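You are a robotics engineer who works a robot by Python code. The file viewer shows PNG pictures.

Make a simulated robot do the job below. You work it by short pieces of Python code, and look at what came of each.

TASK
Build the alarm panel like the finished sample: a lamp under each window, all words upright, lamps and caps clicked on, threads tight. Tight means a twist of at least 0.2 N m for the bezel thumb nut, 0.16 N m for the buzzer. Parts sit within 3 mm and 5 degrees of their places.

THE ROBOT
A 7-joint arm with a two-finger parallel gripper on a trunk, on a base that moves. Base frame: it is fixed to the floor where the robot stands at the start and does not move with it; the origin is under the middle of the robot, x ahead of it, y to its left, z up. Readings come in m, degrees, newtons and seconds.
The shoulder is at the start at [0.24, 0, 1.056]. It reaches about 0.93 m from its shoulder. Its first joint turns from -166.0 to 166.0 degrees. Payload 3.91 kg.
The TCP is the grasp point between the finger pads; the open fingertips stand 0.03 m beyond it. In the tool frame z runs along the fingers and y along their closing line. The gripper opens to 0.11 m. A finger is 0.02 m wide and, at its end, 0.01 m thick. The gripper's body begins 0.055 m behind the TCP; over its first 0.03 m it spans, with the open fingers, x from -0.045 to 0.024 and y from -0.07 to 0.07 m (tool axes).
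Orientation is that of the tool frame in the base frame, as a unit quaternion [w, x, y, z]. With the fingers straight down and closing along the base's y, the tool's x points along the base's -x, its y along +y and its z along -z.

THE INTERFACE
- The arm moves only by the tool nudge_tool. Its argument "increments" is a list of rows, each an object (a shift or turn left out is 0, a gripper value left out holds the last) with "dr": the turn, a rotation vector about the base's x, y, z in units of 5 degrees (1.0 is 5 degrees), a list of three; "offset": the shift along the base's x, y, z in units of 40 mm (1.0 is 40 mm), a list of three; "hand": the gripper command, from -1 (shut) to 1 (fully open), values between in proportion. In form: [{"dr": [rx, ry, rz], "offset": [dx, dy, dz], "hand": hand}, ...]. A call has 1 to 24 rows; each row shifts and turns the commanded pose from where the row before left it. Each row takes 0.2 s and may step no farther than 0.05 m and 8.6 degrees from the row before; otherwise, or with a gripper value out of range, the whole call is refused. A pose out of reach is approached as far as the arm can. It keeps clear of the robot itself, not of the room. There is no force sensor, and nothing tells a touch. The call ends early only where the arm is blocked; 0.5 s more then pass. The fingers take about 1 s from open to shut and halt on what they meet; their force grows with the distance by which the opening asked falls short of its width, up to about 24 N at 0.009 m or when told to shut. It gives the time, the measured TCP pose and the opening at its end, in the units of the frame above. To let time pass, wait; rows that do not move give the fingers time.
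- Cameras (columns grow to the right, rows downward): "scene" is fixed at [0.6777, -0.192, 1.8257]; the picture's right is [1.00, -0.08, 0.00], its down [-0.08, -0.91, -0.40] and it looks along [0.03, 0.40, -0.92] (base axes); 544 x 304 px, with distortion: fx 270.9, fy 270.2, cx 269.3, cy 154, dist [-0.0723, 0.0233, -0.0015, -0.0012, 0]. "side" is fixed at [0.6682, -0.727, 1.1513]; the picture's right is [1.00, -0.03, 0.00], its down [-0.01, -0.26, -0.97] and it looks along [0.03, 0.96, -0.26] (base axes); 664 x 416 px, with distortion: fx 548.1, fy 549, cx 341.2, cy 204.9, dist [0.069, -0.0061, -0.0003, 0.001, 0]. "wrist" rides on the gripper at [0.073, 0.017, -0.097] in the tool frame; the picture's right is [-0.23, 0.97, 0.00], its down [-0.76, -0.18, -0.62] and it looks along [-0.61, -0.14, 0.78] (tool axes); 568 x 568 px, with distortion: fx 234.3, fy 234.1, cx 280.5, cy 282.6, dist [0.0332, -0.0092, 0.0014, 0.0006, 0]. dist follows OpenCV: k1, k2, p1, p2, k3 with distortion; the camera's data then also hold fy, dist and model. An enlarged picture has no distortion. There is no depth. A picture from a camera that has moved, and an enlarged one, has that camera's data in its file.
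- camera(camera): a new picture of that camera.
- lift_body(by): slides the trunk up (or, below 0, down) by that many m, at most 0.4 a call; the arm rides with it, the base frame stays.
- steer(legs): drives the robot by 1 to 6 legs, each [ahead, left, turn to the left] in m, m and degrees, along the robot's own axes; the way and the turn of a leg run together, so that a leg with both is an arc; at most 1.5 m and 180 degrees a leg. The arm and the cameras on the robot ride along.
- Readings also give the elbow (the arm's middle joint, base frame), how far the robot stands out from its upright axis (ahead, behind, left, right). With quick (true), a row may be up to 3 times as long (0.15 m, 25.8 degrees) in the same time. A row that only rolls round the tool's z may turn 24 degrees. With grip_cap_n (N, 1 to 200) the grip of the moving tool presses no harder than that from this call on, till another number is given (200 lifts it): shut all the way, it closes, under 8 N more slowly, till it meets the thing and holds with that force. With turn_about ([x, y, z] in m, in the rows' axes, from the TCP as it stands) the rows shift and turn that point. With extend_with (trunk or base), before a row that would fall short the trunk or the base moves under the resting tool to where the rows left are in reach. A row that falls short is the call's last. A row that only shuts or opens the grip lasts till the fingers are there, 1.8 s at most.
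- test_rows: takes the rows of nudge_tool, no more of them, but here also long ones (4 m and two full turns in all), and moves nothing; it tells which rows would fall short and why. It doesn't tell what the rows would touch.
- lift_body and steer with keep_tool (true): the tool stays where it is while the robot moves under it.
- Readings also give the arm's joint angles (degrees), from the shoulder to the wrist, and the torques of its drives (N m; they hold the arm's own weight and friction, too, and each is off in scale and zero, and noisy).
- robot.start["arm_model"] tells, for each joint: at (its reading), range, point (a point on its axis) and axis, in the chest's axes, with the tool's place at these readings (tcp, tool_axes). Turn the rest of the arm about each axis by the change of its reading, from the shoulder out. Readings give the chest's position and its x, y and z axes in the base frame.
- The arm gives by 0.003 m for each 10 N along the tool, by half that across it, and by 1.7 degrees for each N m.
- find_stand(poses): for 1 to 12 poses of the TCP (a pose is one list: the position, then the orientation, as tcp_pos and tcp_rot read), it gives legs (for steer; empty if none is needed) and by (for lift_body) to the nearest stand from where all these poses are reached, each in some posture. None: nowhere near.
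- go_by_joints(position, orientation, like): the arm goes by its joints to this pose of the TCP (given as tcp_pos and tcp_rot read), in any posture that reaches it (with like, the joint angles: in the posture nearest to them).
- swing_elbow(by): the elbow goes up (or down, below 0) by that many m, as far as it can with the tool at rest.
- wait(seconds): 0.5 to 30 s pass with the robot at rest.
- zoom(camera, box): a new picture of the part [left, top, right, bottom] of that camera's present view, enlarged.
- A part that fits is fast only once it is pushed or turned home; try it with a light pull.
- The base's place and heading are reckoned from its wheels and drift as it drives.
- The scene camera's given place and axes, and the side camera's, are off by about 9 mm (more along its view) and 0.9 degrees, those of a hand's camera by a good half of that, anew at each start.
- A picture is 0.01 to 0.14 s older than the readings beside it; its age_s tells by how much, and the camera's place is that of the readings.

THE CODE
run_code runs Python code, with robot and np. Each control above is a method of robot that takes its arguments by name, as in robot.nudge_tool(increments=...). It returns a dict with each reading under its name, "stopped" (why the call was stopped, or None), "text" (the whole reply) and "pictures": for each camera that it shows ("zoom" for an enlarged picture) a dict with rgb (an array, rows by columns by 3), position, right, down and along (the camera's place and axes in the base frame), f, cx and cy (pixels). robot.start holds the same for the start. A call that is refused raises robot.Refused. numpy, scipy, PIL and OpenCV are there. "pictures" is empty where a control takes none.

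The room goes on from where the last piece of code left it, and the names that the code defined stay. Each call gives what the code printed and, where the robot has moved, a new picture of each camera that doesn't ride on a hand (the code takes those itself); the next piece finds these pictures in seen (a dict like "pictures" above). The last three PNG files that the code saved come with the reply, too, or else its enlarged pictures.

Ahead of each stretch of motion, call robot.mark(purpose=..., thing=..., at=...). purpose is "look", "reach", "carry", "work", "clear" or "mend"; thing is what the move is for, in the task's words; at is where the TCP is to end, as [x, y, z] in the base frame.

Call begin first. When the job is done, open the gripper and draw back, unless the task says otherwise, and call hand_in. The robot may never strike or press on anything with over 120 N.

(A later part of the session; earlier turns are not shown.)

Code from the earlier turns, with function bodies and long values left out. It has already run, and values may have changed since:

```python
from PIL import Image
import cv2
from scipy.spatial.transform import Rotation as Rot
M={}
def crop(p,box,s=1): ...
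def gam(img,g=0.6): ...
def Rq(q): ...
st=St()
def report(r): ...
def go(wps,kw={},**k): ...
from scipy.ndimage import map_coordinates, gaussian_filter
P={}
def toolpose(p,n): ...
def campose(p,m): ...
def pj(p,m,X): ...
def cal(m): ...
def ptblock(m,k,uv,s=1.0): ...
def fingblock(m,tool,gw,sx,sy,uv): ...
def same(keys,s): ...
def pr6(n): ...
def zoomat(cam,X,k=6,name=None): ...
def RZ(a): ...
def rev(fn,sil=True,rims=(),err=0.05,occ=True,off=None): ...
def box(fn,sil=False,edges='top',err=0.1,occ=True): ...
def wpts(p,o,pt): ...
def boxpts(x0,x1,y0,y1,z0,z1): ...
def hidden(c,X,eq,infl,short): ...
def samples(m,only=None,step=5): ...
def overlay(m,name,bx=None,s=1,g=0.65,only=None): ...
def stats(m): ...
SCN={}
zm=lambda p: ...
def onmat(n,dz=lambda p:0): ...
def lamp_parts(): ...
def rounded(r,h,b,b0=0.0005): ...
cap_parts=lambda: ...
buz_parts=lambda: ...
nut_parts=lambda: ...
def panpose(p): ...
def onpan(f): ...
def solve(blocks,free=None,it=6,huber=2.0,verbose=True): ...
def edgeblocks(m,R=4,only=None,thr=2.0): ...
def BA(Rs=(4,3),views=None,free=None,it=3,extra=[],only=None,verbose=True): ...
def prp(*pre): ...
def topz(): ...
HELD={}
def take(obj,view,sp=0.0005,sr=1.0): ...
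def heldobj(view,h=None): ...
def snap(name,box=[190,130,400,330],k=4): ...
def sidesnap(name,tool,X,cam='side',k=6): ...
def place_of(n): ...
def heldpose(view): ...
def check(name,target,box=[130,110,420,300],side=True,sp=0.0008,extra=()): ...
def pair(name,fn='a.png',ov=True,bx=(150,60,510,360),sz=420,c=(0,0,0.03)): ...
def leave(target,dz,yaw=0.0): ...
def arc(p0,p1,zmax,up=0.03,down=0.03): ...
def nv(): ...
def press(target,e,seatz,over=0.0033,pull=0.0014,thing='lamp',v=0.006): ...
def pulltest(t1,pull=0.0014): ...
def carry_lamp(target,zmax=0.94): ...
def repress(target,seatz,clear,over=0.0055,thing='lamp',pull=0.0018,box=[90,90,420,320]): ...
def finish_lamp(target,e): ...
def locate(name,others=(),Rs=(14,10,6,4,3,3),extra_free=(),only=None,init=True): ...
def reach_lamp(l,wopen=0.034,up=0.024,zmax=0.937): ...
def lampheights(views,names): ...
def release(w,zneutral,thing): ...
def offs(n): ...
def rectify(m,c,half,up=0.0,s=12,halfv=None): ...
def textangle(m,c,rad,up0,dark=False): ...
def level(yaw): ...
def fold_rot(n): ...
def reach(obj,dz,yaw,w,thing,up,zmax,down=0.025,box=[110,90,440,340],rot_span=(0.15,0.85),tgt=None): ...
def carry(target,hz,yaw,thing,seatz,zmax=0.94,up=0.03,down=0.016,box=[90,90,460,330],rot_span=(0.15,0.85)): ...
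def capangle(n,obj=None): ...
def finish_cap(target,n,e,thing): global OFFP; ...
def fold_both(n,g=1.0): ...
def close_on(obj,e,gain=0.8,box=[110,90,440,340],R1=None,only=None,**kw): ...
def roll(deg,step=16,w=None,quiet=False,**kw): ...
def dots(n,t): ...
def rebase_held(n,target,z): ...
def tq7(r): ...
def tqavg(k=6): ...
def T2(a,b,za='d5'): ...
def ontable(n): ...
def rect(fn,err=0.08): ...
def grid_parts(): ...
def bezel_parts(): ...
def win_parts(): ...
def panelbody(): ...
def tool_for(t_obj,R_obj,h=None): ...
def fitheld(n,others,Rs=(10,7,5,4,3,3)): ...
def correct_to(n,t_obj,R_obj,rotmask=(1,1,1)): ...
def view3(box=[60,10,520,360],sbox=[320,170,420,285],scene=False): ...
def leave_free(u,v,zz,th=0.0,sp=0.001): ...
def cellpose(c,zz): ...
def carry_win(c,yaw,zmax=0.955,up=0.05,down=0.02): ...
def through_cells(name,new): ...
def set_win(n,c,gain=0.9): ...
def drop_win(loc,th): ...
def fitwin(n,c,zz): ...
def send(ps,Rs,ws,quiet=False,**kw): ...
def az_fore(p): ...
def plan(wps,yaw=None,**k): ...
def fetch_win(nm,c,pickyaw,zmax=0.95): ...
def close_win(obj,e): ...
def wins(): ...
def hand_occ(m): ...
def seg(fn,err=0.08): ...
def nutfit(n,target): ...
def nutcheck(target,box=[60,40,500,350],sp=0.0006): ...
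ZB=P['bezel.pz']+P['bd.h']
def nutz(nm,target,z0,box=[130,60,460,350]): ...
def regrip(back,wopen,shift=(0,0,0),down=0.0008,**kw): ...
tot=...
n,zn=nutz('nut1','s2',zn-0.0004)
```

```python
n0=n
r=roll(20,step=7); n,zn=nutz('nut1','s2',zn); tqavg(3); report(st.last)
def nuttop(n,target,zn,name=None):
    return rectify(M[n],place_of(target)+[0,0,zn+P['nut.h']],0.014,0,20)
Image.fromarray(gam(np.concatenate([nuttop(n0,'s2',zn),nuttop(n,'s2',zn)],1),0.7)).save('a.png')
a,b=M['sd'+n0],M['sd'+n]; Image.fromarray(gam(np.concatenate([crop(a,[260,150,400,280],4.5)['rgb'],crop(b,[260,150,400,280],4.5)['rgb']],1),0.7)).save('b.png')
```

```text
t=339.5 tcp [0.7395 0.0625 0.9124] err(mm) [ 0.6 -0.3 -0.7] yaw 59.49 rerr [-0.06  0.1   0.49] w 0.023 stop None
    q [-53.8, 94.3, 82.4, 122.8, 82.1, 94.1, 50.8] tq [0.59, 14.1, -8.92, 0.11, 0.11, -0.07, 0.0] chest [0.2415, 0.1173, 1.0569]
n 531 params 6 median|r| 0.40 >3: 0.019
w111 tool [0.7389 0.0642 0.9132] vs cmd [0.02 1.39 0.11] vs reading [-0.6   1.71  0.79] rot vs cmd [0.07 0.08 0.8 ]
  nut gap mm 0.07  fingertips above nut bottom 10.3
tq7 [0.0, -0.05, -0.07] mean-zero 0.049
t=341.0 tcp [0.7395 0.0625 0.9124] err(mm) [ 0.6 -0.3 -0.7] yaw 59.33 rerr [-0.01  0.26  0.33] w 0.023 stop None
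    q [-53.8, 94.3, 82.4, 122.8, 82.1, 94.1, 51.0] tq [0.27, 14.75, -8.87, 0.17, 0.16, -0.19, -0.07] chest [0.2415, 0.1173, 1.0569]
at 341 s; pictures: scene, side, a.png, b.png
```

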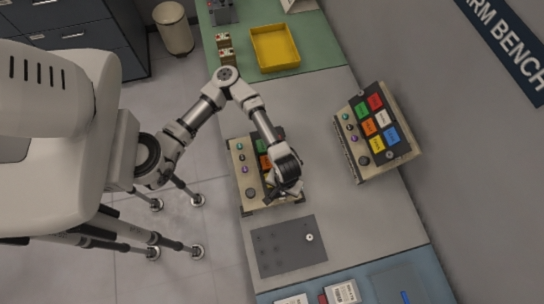

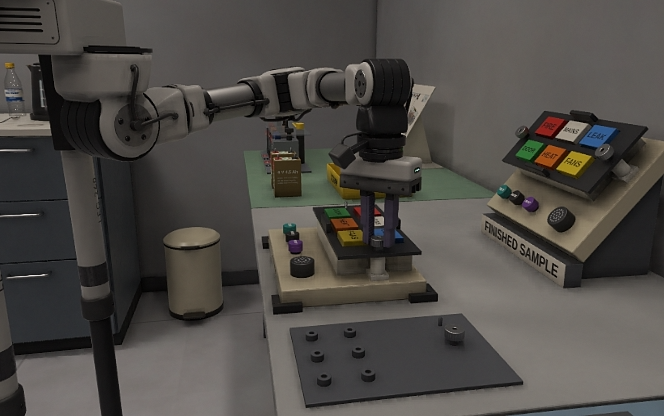

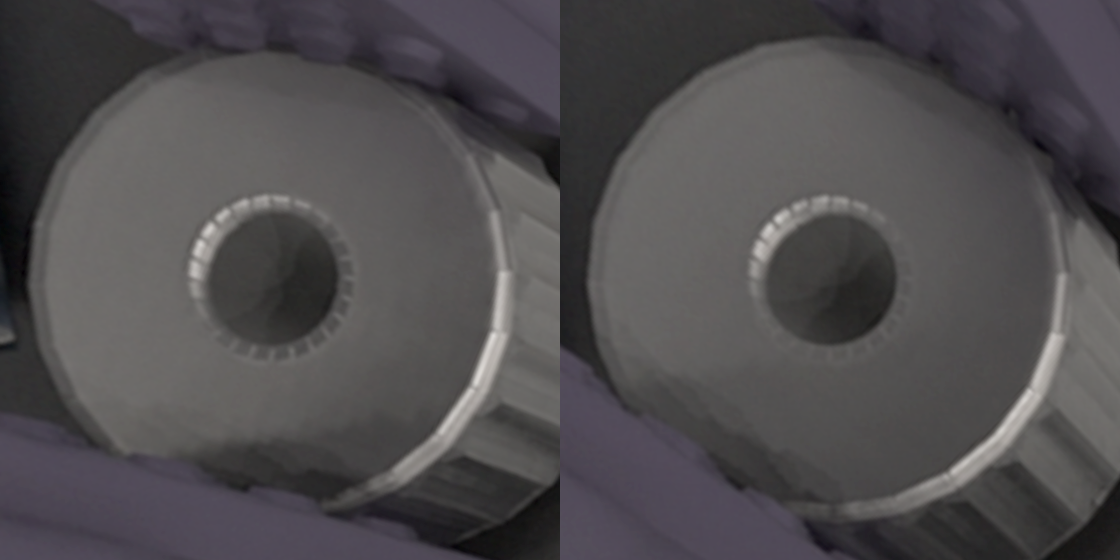

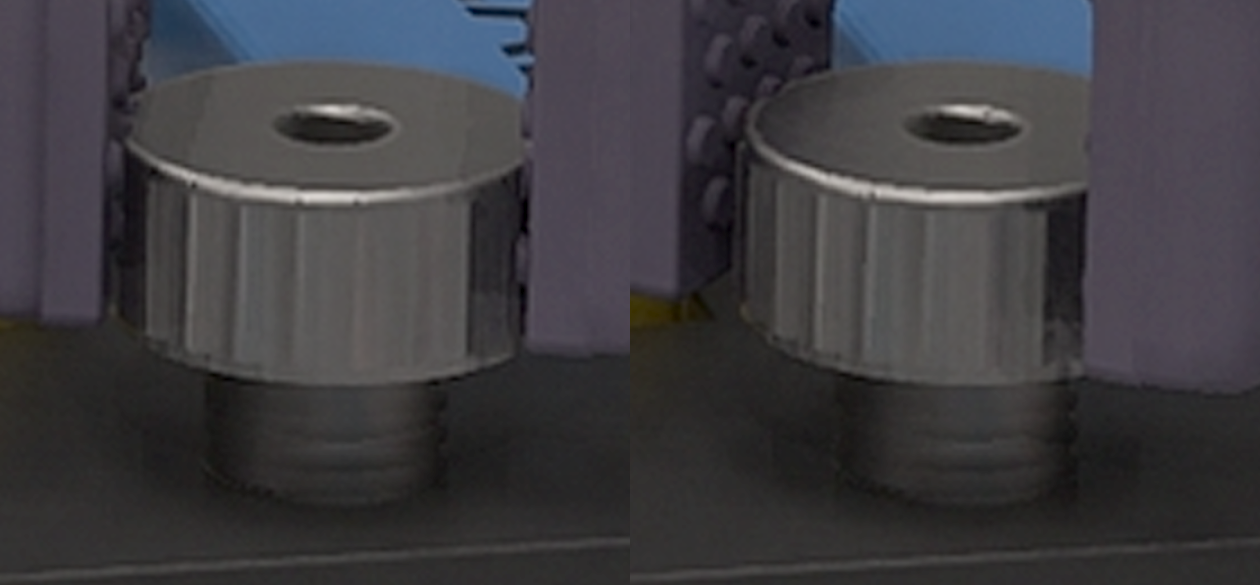

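```python
def facet(n,target,zn):
    img=nuttop(n,target,zn); g=cv2.GaussianBlur(img.mean(2).astype(np.float32),(0,0),1.0); c=(g.shape[0]-1)/2
    th=np.arange(1440)*np.pi/720; best=None
    # hole chamfer ticks: refine the centre on the dark hole first
    yy,xx=np.mgrid[:g.shape[0],:g.shape[1]]; gx,gy=np.gradient(g); mag=np.hypot(gx,gy)
    def ring(cx,cy,r): return map_coordinates(mag,[cy-r*np.cos(th),cx-r*np.sin(th)],order=1).mean()
    cand=[(ring(c+dx,c+dy,r),c+dx,c+dy,r) for dx in range(-16,17,2) for dy in range(-16,17,2) for r in (64,66,68,70)]; _,cx,cy,r0=max(cand)
    v=np.mean([map_coordinates(g,[cy-rr*np.cos(th),cx-rr*np.sin(th)],order=1) for rr in range(r0+5,r0+13,2)],0); F=np.fft.rfft(v-v.mean())
    return [(k,round(float(abs(F[k]))/720,1),round(float(np.degrees(-np.angle(F[k]))/k%(360/k)),1)) for k in (24,)]
print(facet(n0,'s2',zn),facet(n,'s2',zn))
prof=[]
for i in range(6):
    r=send([st.p],[st.R*Rot.from_euler('z',3,degrees=True)],[None],quiet=True)
    err=(Rq(r['tcp_rot'])*st.R.inv()).as_rotvec(degrees=True)[2]; prof.append((r['clock'],r['joint angles'][6],round(tq7(r)+0.089,2),round(err,2),r['grip_width'])); print(prof[-1])
n,zn=nutz('nut1','s2',zn); print(facet(n,'s2',zn)); Image.fromarray(gam(np.concatenate([nuttop(n0,'s2',zn),nuttop(n,'s2',zn)],1),0.7)).save('a.png')
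```

```text
[(24, 0.9, 6.6)] [(24, 2.1, 9.6)]
(341.6, 53.9, 0.05, np.float64(0.36), 0.023)
(342.1, 57.0, 0.04, np.float64(0.34), 0.023)
(342.6, 59.7, 0.06, np.float64(0.57), 0.0227)
(343.0, 62.7, 0.05, np.float64(0.54), 0.0225)
(343.5, 65.8, 0.07, np.float64(0.41), 0.0222)
(344.1, 68.7, 0.02, np.float64(0.47), 0.0219)
n 500 params 6 median|r| 0.33 >3: 0.054
w112 tool [0.7388 0.0643 0.9132] vs cmd [-0.06  1.45  0.09] vs reading [-0.38  1.66  0.77] rot vs cmd [0.04 0.04 0.74]
  nut gap mm 0.00  fingertips above nut bottom 10.3
[(24, 1.7, 9.0)]
at 344 s; pictures: scene, side, a.png
```

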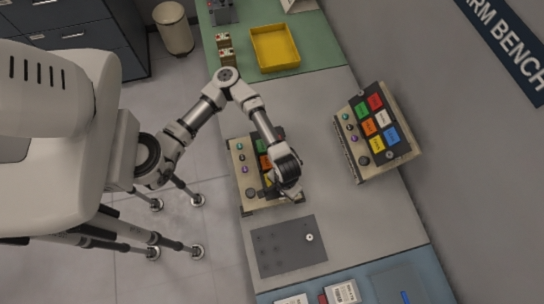

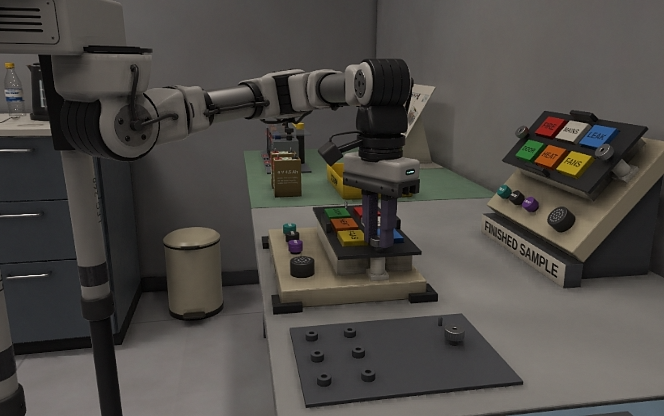

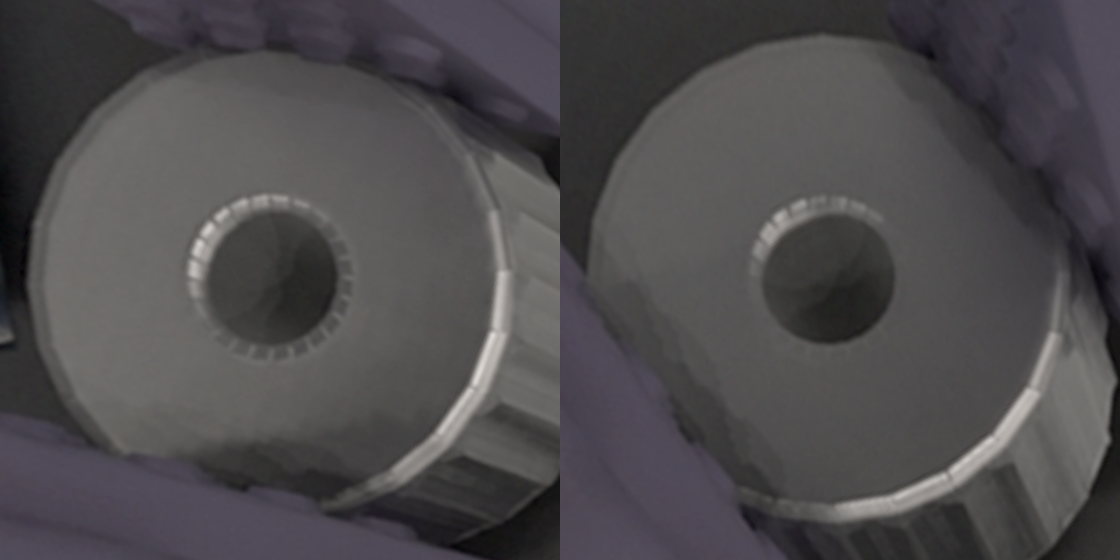

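```python
def step(d,k=2):
    r=send([st.p]*k,[st.R*Rot.from_euler('z',d*(i+1)/k,degrees=True) for i in range(k)],[None]*k,quiet=True)
    err=(Rq(r['tcp_rot'])*st.R.inv()).as_rotvec(degrees=True)[2]; print('t',r['clock'],'q7',r['joint angles'][6],'twist %.2f'%(tq7(r)+0.089),'lag %.2f'%err,'w',r['grip_width']); return r
step(6); step(3,1)
n,zn=nutz('nut1','s2',zn); print(facet(n,'s2',zn)); Image.fromarray(gam(np.concatenate([nuttop(n0,'s2',zn),nuttop(n,'s2',zn)],1),0.7)).save('a.png')
```

```text
t 344.7 q7 74.0 twist 0.40 lag 1.11 w 0.0219
t 345.3 q7 77.4 twist 0.30 lag 0.99 w 0.0221
n 458 params 6 median|r| 0.52 >3: 0.026
w113 tool [0.7392 0.0646 0.9134] vs cmd [0.35 1.83 0.32] vs reading [-0.48  1.75  0.9 ] rot vs cmd [-0.2   0.16  1.14]
  nut gap mm 0.04  fingertips above nut bottom 10.5
[(24, 1.4, 7.8)]
at 345 s; pictures: scene, side, a.png
```

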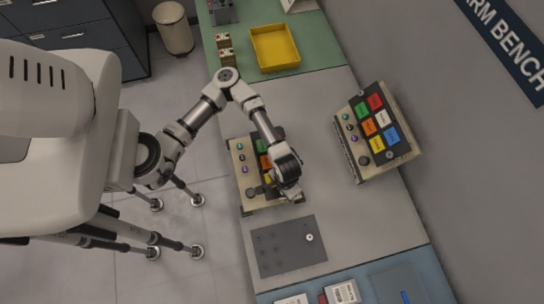

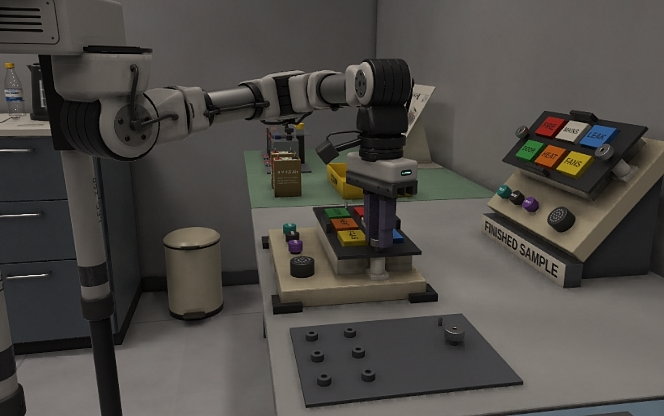

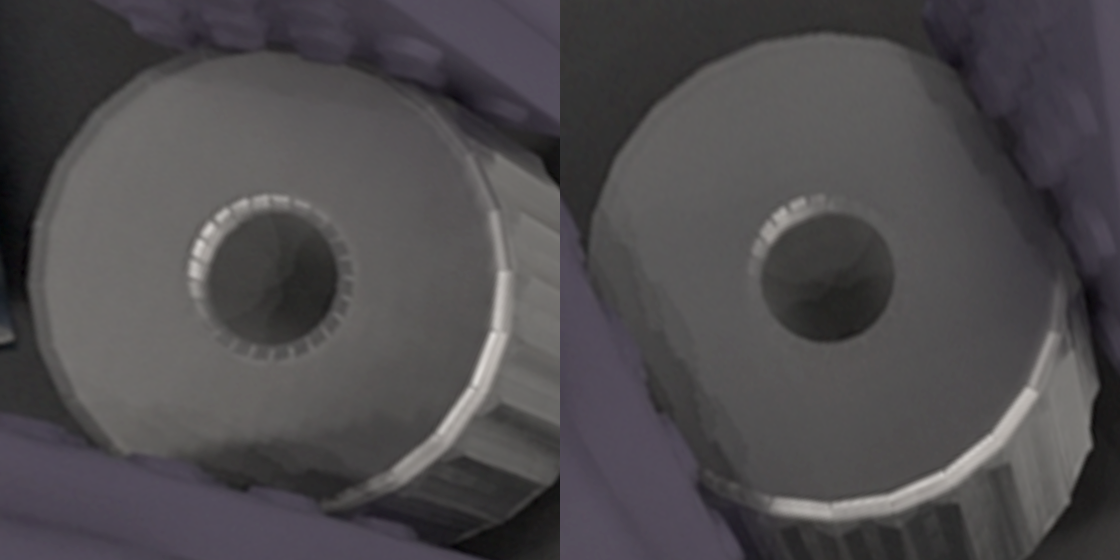

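```python
robot.mark(purpose='clear',thing='thumb nut',at=list(st.p+[0,0,0.03]))
send([st.p]*2,[st.R]*2,[0.034]*2,quiet=True); HELD['parts']=HELD['parts'][:2]; leave('s2',zn)
OFFA=np.array([-0.0008,0.001,0.0001])
SCN['nut2']['parts']=SCN['nut2']['parts'][:2]+[rev(lambda p:[(0.0033,p['nut.h']-0.0007)],sil=False,rims=[0],occ=False,err=0.3)]
n,e=reach('nut2',P['nut.h']-0.010+0.03,172,0.036,'thumb nut',0.02,0.945,down=0.035,box=[110,60,460,340],rot_span=(0.1,0.9)); assert np.linalg.norm(e)<0.003
fold_both(n,0.6)
n=close_on('nut2',e,gain=0.9,R1=level(172),box=[110,60,460,340])
OFFA=np.array([-0.0004,0.001,0.0])
s=place_of('s1'); R1=level(312); hov=s+[0,0,P['stud.h']+0.005]-R1.apply(HELD['t'])
robot.mark(purpose='carry',thing='thumb nut',at=list(s+[0,0,ZB+0.040]))
p0=st.p.copy()
go([p0+[0,0,0.03],p0+[-0.002,0.008,0.075],[0.80,0.02,0.952],[0.755,0.17,0.96],hov-OFFA+[0.008,-0.02,0.017],hov-OFFA],v=0.042,R1=R1,yaw=312,rot_span=(0.08,0.92))
n,e=nutcheck('s1'); pair(n,bx=(150,30,510,330))
```

```text
t=353.6 tcp [ 0.8222 -0.0938  0.8458] err(mm) [ 0.6 -0.3  0.8] yaw 172.43 rerr [-0.14 -0.33  0.43] w 0.0362 stop None
    q [-25.0, 97.2, 97.5, 98.5, 84.2, 81.3, -65.2] tq [0.26, 17.18, -9.64, -0.41, 0.04, -0.21, -0.1] chest [0.2408, 0.1197, 1.0582]
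n 191 params 6 median|r| 0.62 >3: 0.016
w114 tool [ 0.8212 -0.0927  0.8468] vs cmd [-0.43  0.84  1.76] vs reading [-1.02  1.13  0.97] rot vs cmd [ 0.04 -0.63  0.5 ]
  off target mm [ 0.37 -0.16  1.66]
grip 0.0217
n 109 params 6 median|r| 0.12 >3: 0.000
w115 tool [ 0.8214 -0.0925  0.846 ] vs cmd [-0.17  0.97  1.01] vs reading [-0.87  1.07 -0.08] rot vs cmd [-0.14  0.12 -0.08]
in hand [-0.55 -0.06 41.01]
t=361.8 tcp [0.6963 0.3113 0.9325] err(mm) [-0.6  1.8  1.1] yaw -48.16 rerr [-0.04 -0.36 -0.16] w 0.0217 stop None
    q [-91.6, 109.7, 88.1, 122.2, 72.4, 80.9, -161.7] tq [-0.43, 13.66, -8.59, -0.99, 0.09, -0.17, -0.04] chest [0.2408, 0.1197, 1.0578]
n 1316 params 12 median|r| 0.78 >3: 0.034
w116 tool [0.696  0.3109 0.932 ] vs cmd [-0.96  1.41  0.55] vs reading [-0.33 -0.42 -0.52] rot vs cmd [-0.04 -0.47  0.23]
  nut-target mm [-0.02  0.65 61.08] axis [ 0.001 -0.006  1.   ] in hand [-0.48  0.43 40.82]
at 362 s; pictures: scene, side, a.png
```

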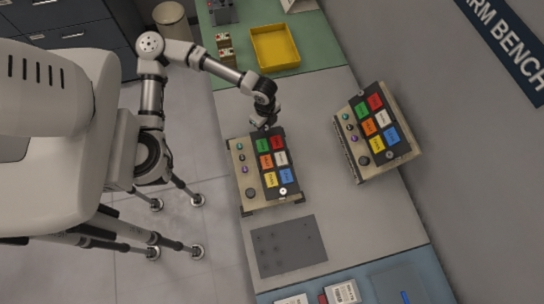

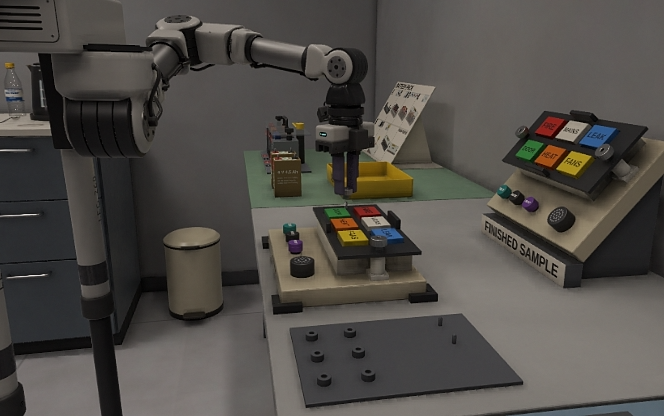

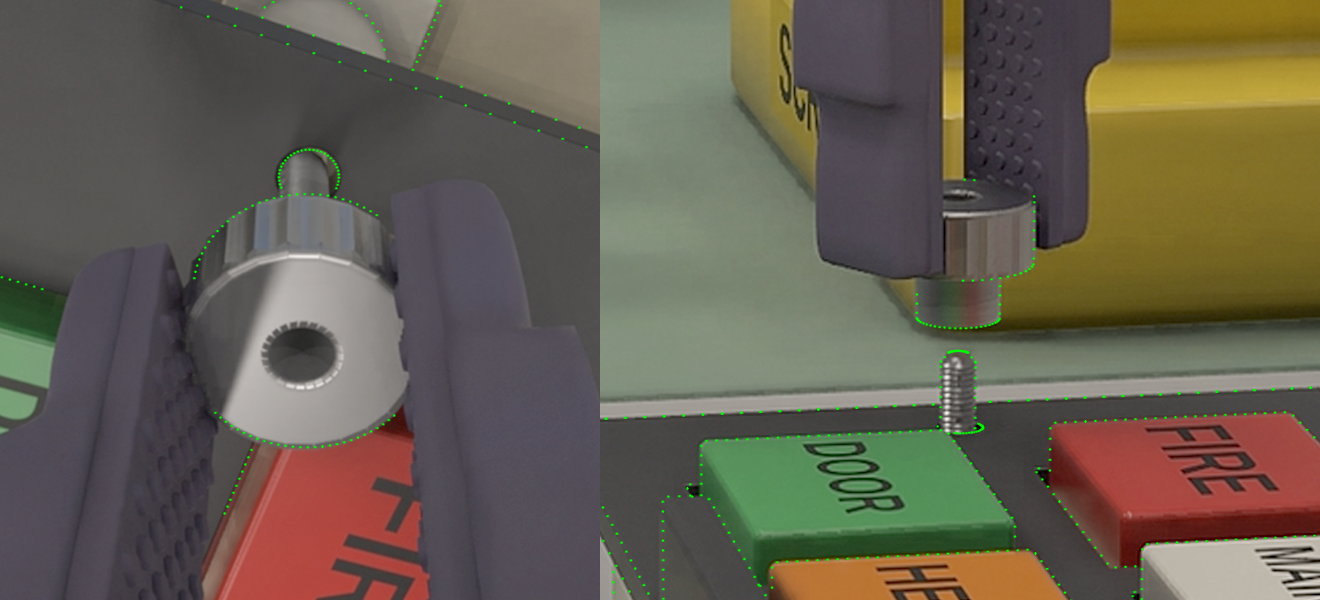

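```python
robot.mark(purpose='work',thing='thumb nut',at=list(s+[0,0,ZB+0.040]))
fold_both(n,0.7); p0=st.p.copy(); d=np.array([-e[0]+0.0002,-e[1]*0.8,0])
go([p0+d+[0,0,-0.002],p0+d+[0,0,0.0442-e[2]]],v=0.004,R1=level(312),rot_span=(0,0.4))
n,zn=nutz('nut2','s1',0.0466); pair(n,bx=(150,60,510,360))
```

```text
t=363.3 tcp [0.6977 0.3111 0.9175] err(mm) [0.5 2.1 2.9] yaw -47.80 rerr [0.24 0.27 0.2 ] w 0.0217 stop None
    q [-90.8, 109.1, 90.1, 122.4, 74.0, 80.0, -162.4] tq [0.94, 12.2, -7.28, 0.74, -0.48, -0.65, -0.04] chest [0.2406, 0.1198, 1.0579]
n 530 params 6 median|r| 0.72 >3: 0.045
w117 tool [0.6964 0.311  0.9174] vs cmd [-0.79  2.09  2.87] vs reading [-1.34 -0.06 -0.08] rot vs cmd [ 0.2  -0.02  0.33]
  nut gap mm 3.91  fingertips above nut bottom 10.7
at 363 s; pictures: scene, side, a.png
```

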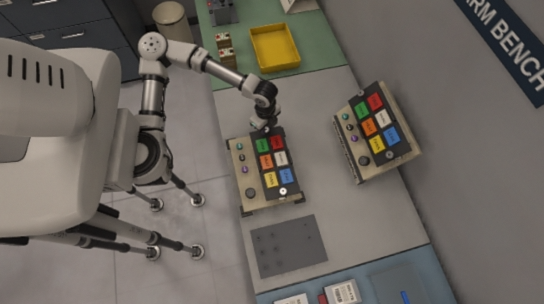

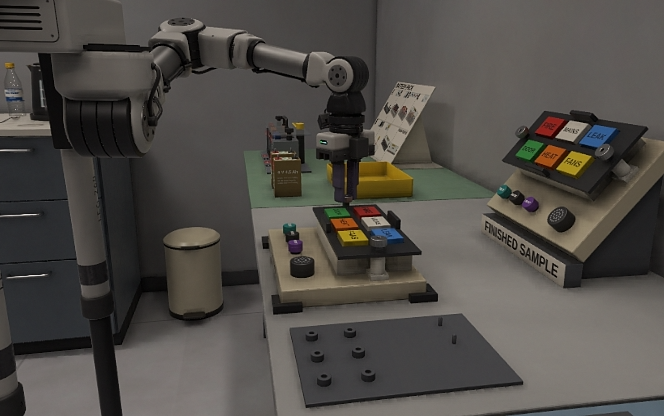

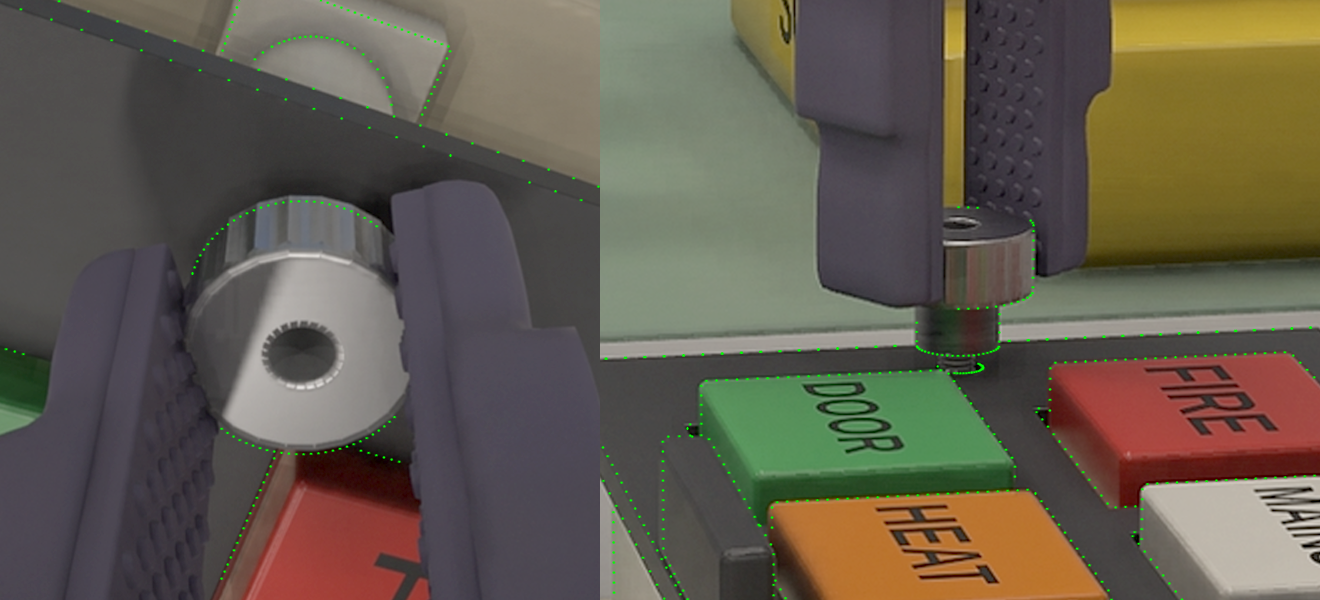

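```python
z0=zn
r=roll(322,step=18); n,zn=nutz('nut2','s1',zn-0.0009); ok=z0-zn>0.0005
for i,sh in enumerate(([0,0.0004,0.0008],[0,0,0],[0,0,0])):
    if not ok or tq7(r)>0.08: break
    regrip(315,0.032,shift=sh); z0=zn
    r=roll(315,step=18); n,zn=nutz('nut2','s1',zn-0.0009); ok=z0-zn>0.0005
print(ok); pair(n,bx=(150,60,510,360))
```

```text
t=368.1 tcp [0.6964 0.3103 0.9167] err(mm) [-0.8  1.3  2.1] yaw -9.87 rerr [-0.23  0.02  0.13] w 0.0217 stop None
    q [-89.2, 89.4, 79.3, 122.4, 84.6, 99.3, 156.2] tq [0.23, 13.11, -7.63, 0.36, -0.19, 0.0, -0.09] chest [0.2405, 0.1177, 1.0579]
n 427 params 6 median|r| 0.26 >3: 0.049
w118 tool [0.6964 0.3108 0.9164] vs cmd [-0.73  1.86  1.85] vs reading [ 0.02  0.51 -0.29] rot vs cmd [-0.16  0.01  0.32]
  nut gap mm 3.09  fingertips above nut bottom 10.5
grip 0.0219 q7 -155.2 tq [0.13, 14.05, -8.02, -0.36, -0.36, 0.14, 0.03]
t=378.7 tcp [0.6968 0.3097 0.9152] err(mm) [-0.4  0.3  0.6] yaw -9.87 rerr [0.12 0.1  0.13] w 0.0219 stop None
    q [-89.2, 90.2, 80.0, 122.4, 84.5, 98.4, 156.1] tq [0.74, 14.02, -9.04, 0.54, -0.01, 0.01, -0.03] chest [0.2419, 0.1193, 1.0575]
n 418 params 6 median|r| 0.24 >3: 0.048
w119 tool [0.6969 0.3106 0.915 ] vs cmd [-0.24  1.28  0.45] vs reading [ 0.11  0.93 -0.2 ] rot vs cmd [0.14 0.1  0.35]
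  nut gap mm 2.20  fingertips above nut bottom 10.0
grip 0.0222 q7 -155.4 tq [0.21, 14.2, -8.59, -1.05, 0.2, -0.09, -0.1]
t=389.2 tcp [0.6963 0.3083 0.9139] err(mm) [-0.9 -1.1  0.1] yaw -9.98 rerr [0.01 0.11 0.02] w 0.0222 stop None
    q [-89.0, 89.4, 79.9, 122.3, 84.9, 98.9, 156.2] tq [-0.23, 13.9, -8.44, 0.46, -0.31, 0.69, -0.05] chest [0.2422, 0.1184, 1.0589]
n 413 params 6 median|r| 0.33 >3: 0.044
w120 tool [0.6977 0.3105 0.9141] vs cmd [0.52 1.1  0.31] vs reading [1.37 2.16 0.16] rot vs cmd [-0.02  0.12  0.26]
  nut gap mm 1.15  fingertips above nut bottom 10.1
grip 0.0217 q7 -155.4 tq [0.01, 14.17, -8.86, -0.64, -0.24, 0.13, -0.1]
t=400.3 tcp [0.6967 0.3098 0.9133] err(mm) [-0.5  0.4  0.3] yaw -9.52 rerr [0.25 0.21 0.48] w 0.0217 stop None
    q [-89.0, 90.0, 79.8, 122.4, 84.5, 98.9, 155.8] tq [-0.23, 16.27, -11.8, 0.56, -0.01, -0.23, -0.13] chest [0.2417, 0.1193, 1.0544]
n 365 params 6 median|r| 0.64 >3: 0.090
w121 tool [0.6972 0.3094 0.9129] vs cmd [ 0.09  0.06 -0.08] vs reading [ 0.54 -0.39 -0.42] rot vs cmd [0.77 0.33 0.53]
  nut gap mm 0.67  fingertips above nut bottom 9.4
False
at 400 s; pictures: scene, side, a.png
```

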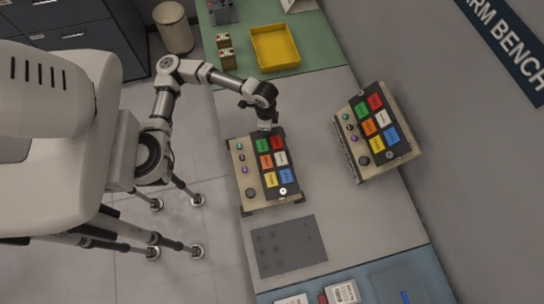

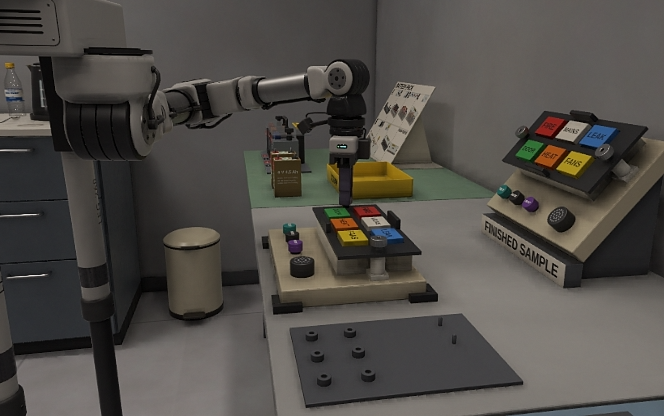

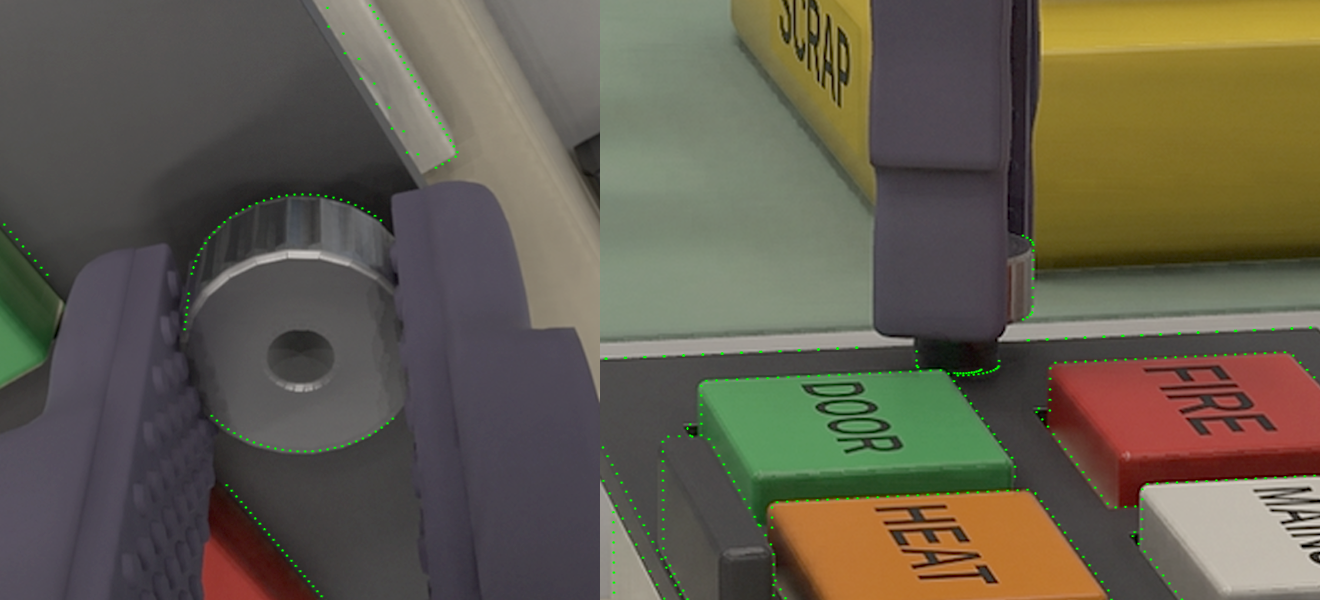

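```python
regrip(270,0.032,shift=(0.0,0,0.0002),down=0.0007); tot=0; w0=st.last['grip_width']
r=roll(110,step=14); tot=110
while tq7(r)+0.089<0.27 and tot<262 and r['grip_width']<w0+0.0006:
    d=22 if tq7(r)+0.089<0.13 else 9
    r=step(d,2); tot+=d
print(tot); n,zn=nutz('nut2','s1',ZB+0.0001); pair(n,bx=(150,60,510,360))
```

```text
grip 0.0219 q7 -110.8 tq [0.0, 13.68, -7.94, -1.08, -0.26, 0.44, -0.1]
t=408.9 tcp [0.6967 0.31   0.9139] err(mm) [-0.5  0.6  1.4] yaw 149.98 rerr [ 0.11 -0.03 -0.02] w 0.0217 stop None
    q [-90.4, 98.1, 83.8, 122.4, 79.8, 90.9, -2.6] tq [-0.42, 13.43, -7.28, 0.57, -0.18, 0.49, -0.04] chest [0.242, 0.1186, 1.0517]
t 409.7 q7 19.3 twist 0.03 lag -0.05 w 0.0217
t 410.4 q7 41.0 twist 0.05 lag -0.06 w 0.0217
t 411.2 q7 62.5 twist 0.12 lag 0.25 w 0.0217
t 412.0 q7 84.1 twist 0.32 lag 0.52 w 0.0217
198
n 314 params 6 median|r| 0.27 >3: 0.016
w122 tool [0.6972 0.3113 0.9135] vs cmd [0.07 1.95 1.06] vs reading [ 0.12  1.3  -0.09] rot vs cmd [ 0.01 -0.13  0.64]
  nut gap mm -0.15  fingertips above nut bottom 10.8
at 412 s; pictures: scene, side, a.png
```

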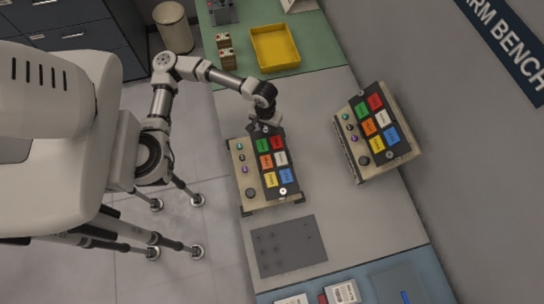

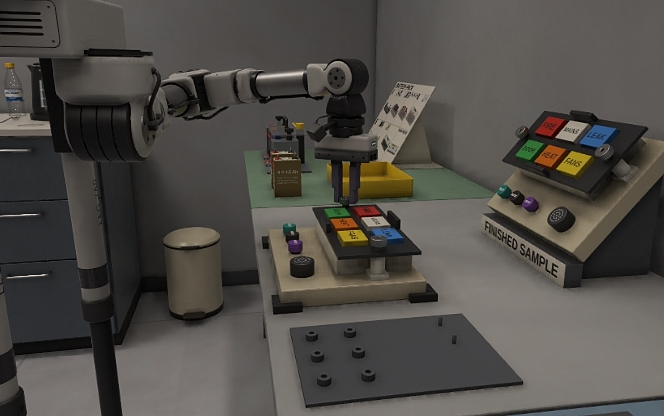

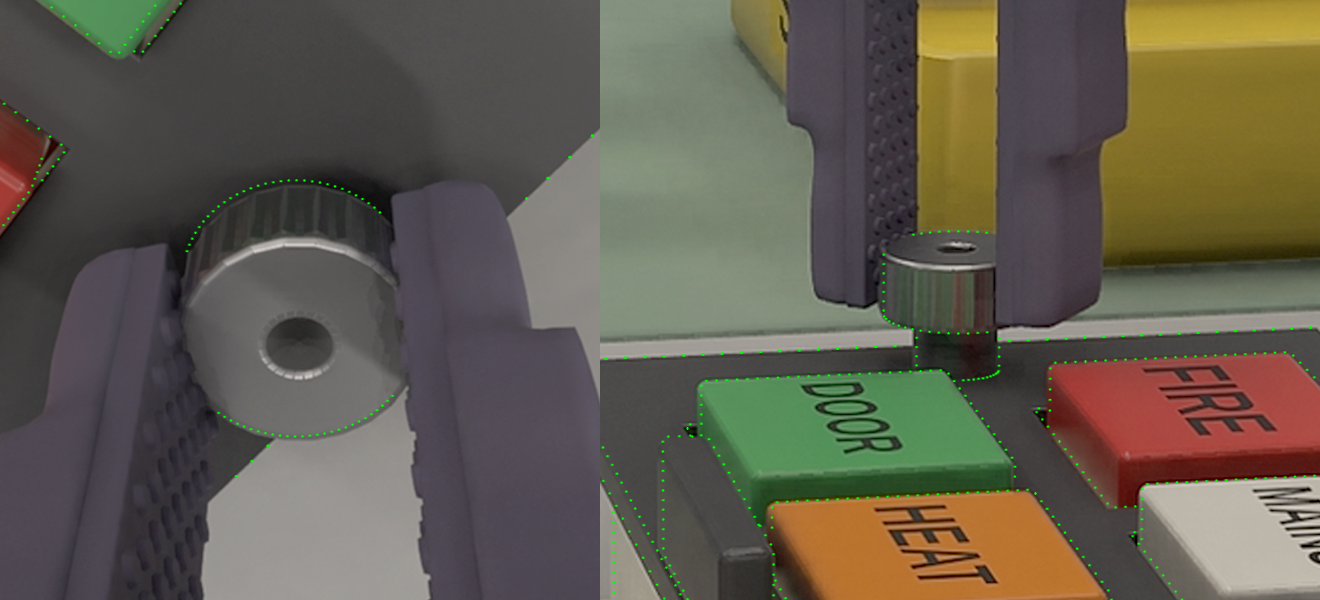

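```python
robot.mark(purpose='work', thing='bezel thumb nut', at=[float(x) for x in st.p])
r=step(6)
print(r['joint torques'])
```

```text
t 412.8 q7 90.1 twist 0.35 lag 0.62 w 0.0219
[0.92, 13.35, -8.62, 1.27, -0.78, 0.06, 0.26]
at 413 s; pictures: scene, side
```

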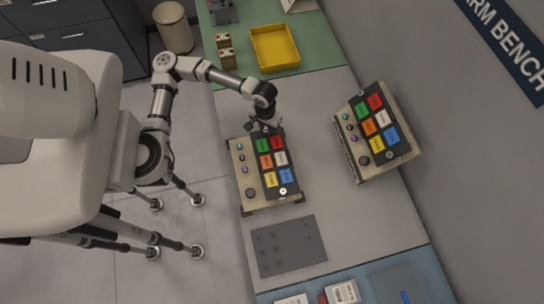

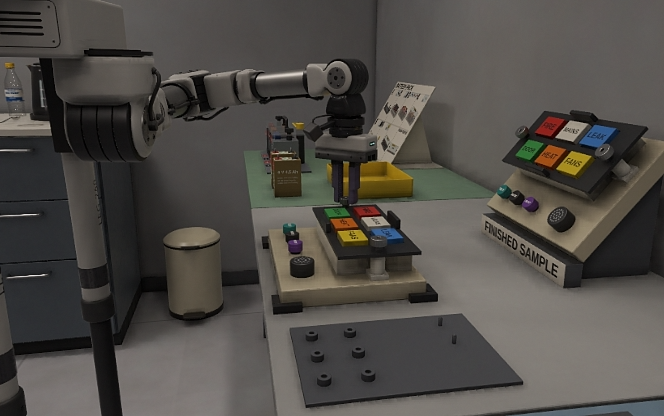

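```python
robot.mark(purpose='clear', thing='bezel thumb nut', at=[0.60,0.40,1.03])
send([st.p]*2,[st.R]*2,[0.034]*2,quiet=True)
print(st.last['grip_width'])
HELD['parts']=HELD['parts'][:2]; leave('s1',zn)
r=go([st.p+[0,0,0.04],[0.60,0.40,1.03]], w=0.11, w_span=(0.4,1))
```

```text
0.0337
t=415.5 tcp [0.5989 0.3993 1.031 ] err(mm) [-1.1 -0.7  1. ] yaw 56.05 rerr [-0.15  0.05  0.05] w 0.1098 stop None
    q [-111.3, 105.8, 69.6, 119.6, 65.8, 99.2, 110.6] tq [0.56, 13.3, -7.98, -1.98, 0.05, 0.02, -0.15] chest [0.2413, 0.1177, 1.0557]
at 416 s; pictures: scene, side
```

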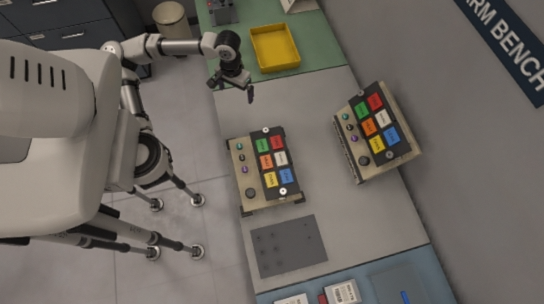

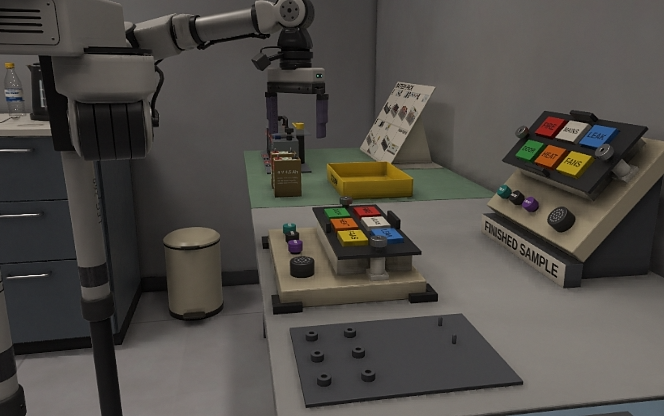

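```python
from PIL import Image
def zz(cam,box,name):
    r=robot.zoom(camera=cam,box=box); a=r['pictures']['zoom']['rgb']
    a=(255*(np.asarray(a)/255.)**0.8).astype(np.uint8)
    return a
a=zz('scene',[218,118,318,218],'a'); b=zz('scene',[325,80,425,190],'b')
A=Image.fromarray(a).rotate(90,expand=True); B=Image.fromarray(b).rotate(90,expand=True)
W=Image.new('RGB',(A.width+B.width,max(A.height,B.height))); W.paste(A,(0,0)); W.paste(B,(A.width,0)); W.save('f1.png')
c=zz('side',[255,185,445,315],'c'); Image.fromarray(c).save('f2.png')
d=zz('side',[475,100,664,290],'d'); Image.fromarray(d).save('f3.png')
```

```text
at 416 s; pictures: f1.png, f2.png, f3.png
```

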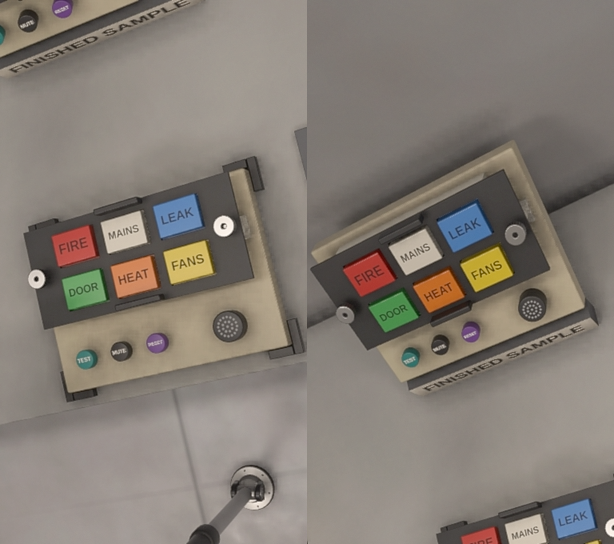

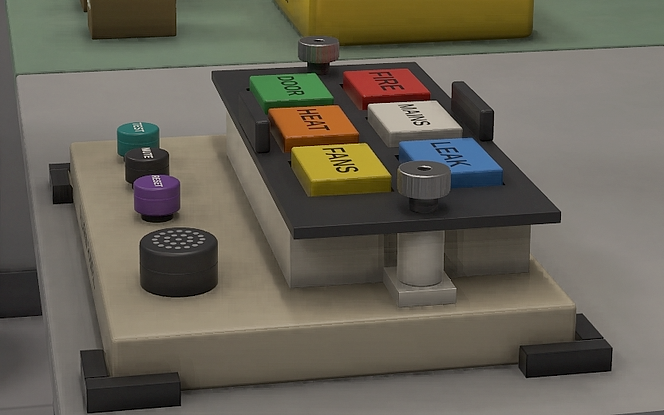

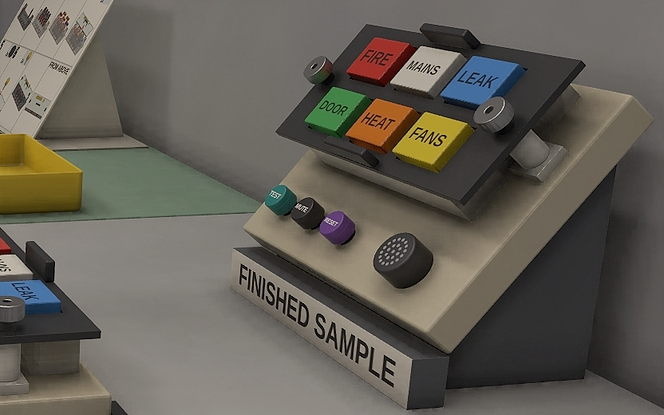

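Request:
hand_in()

```text
Handed in.
```

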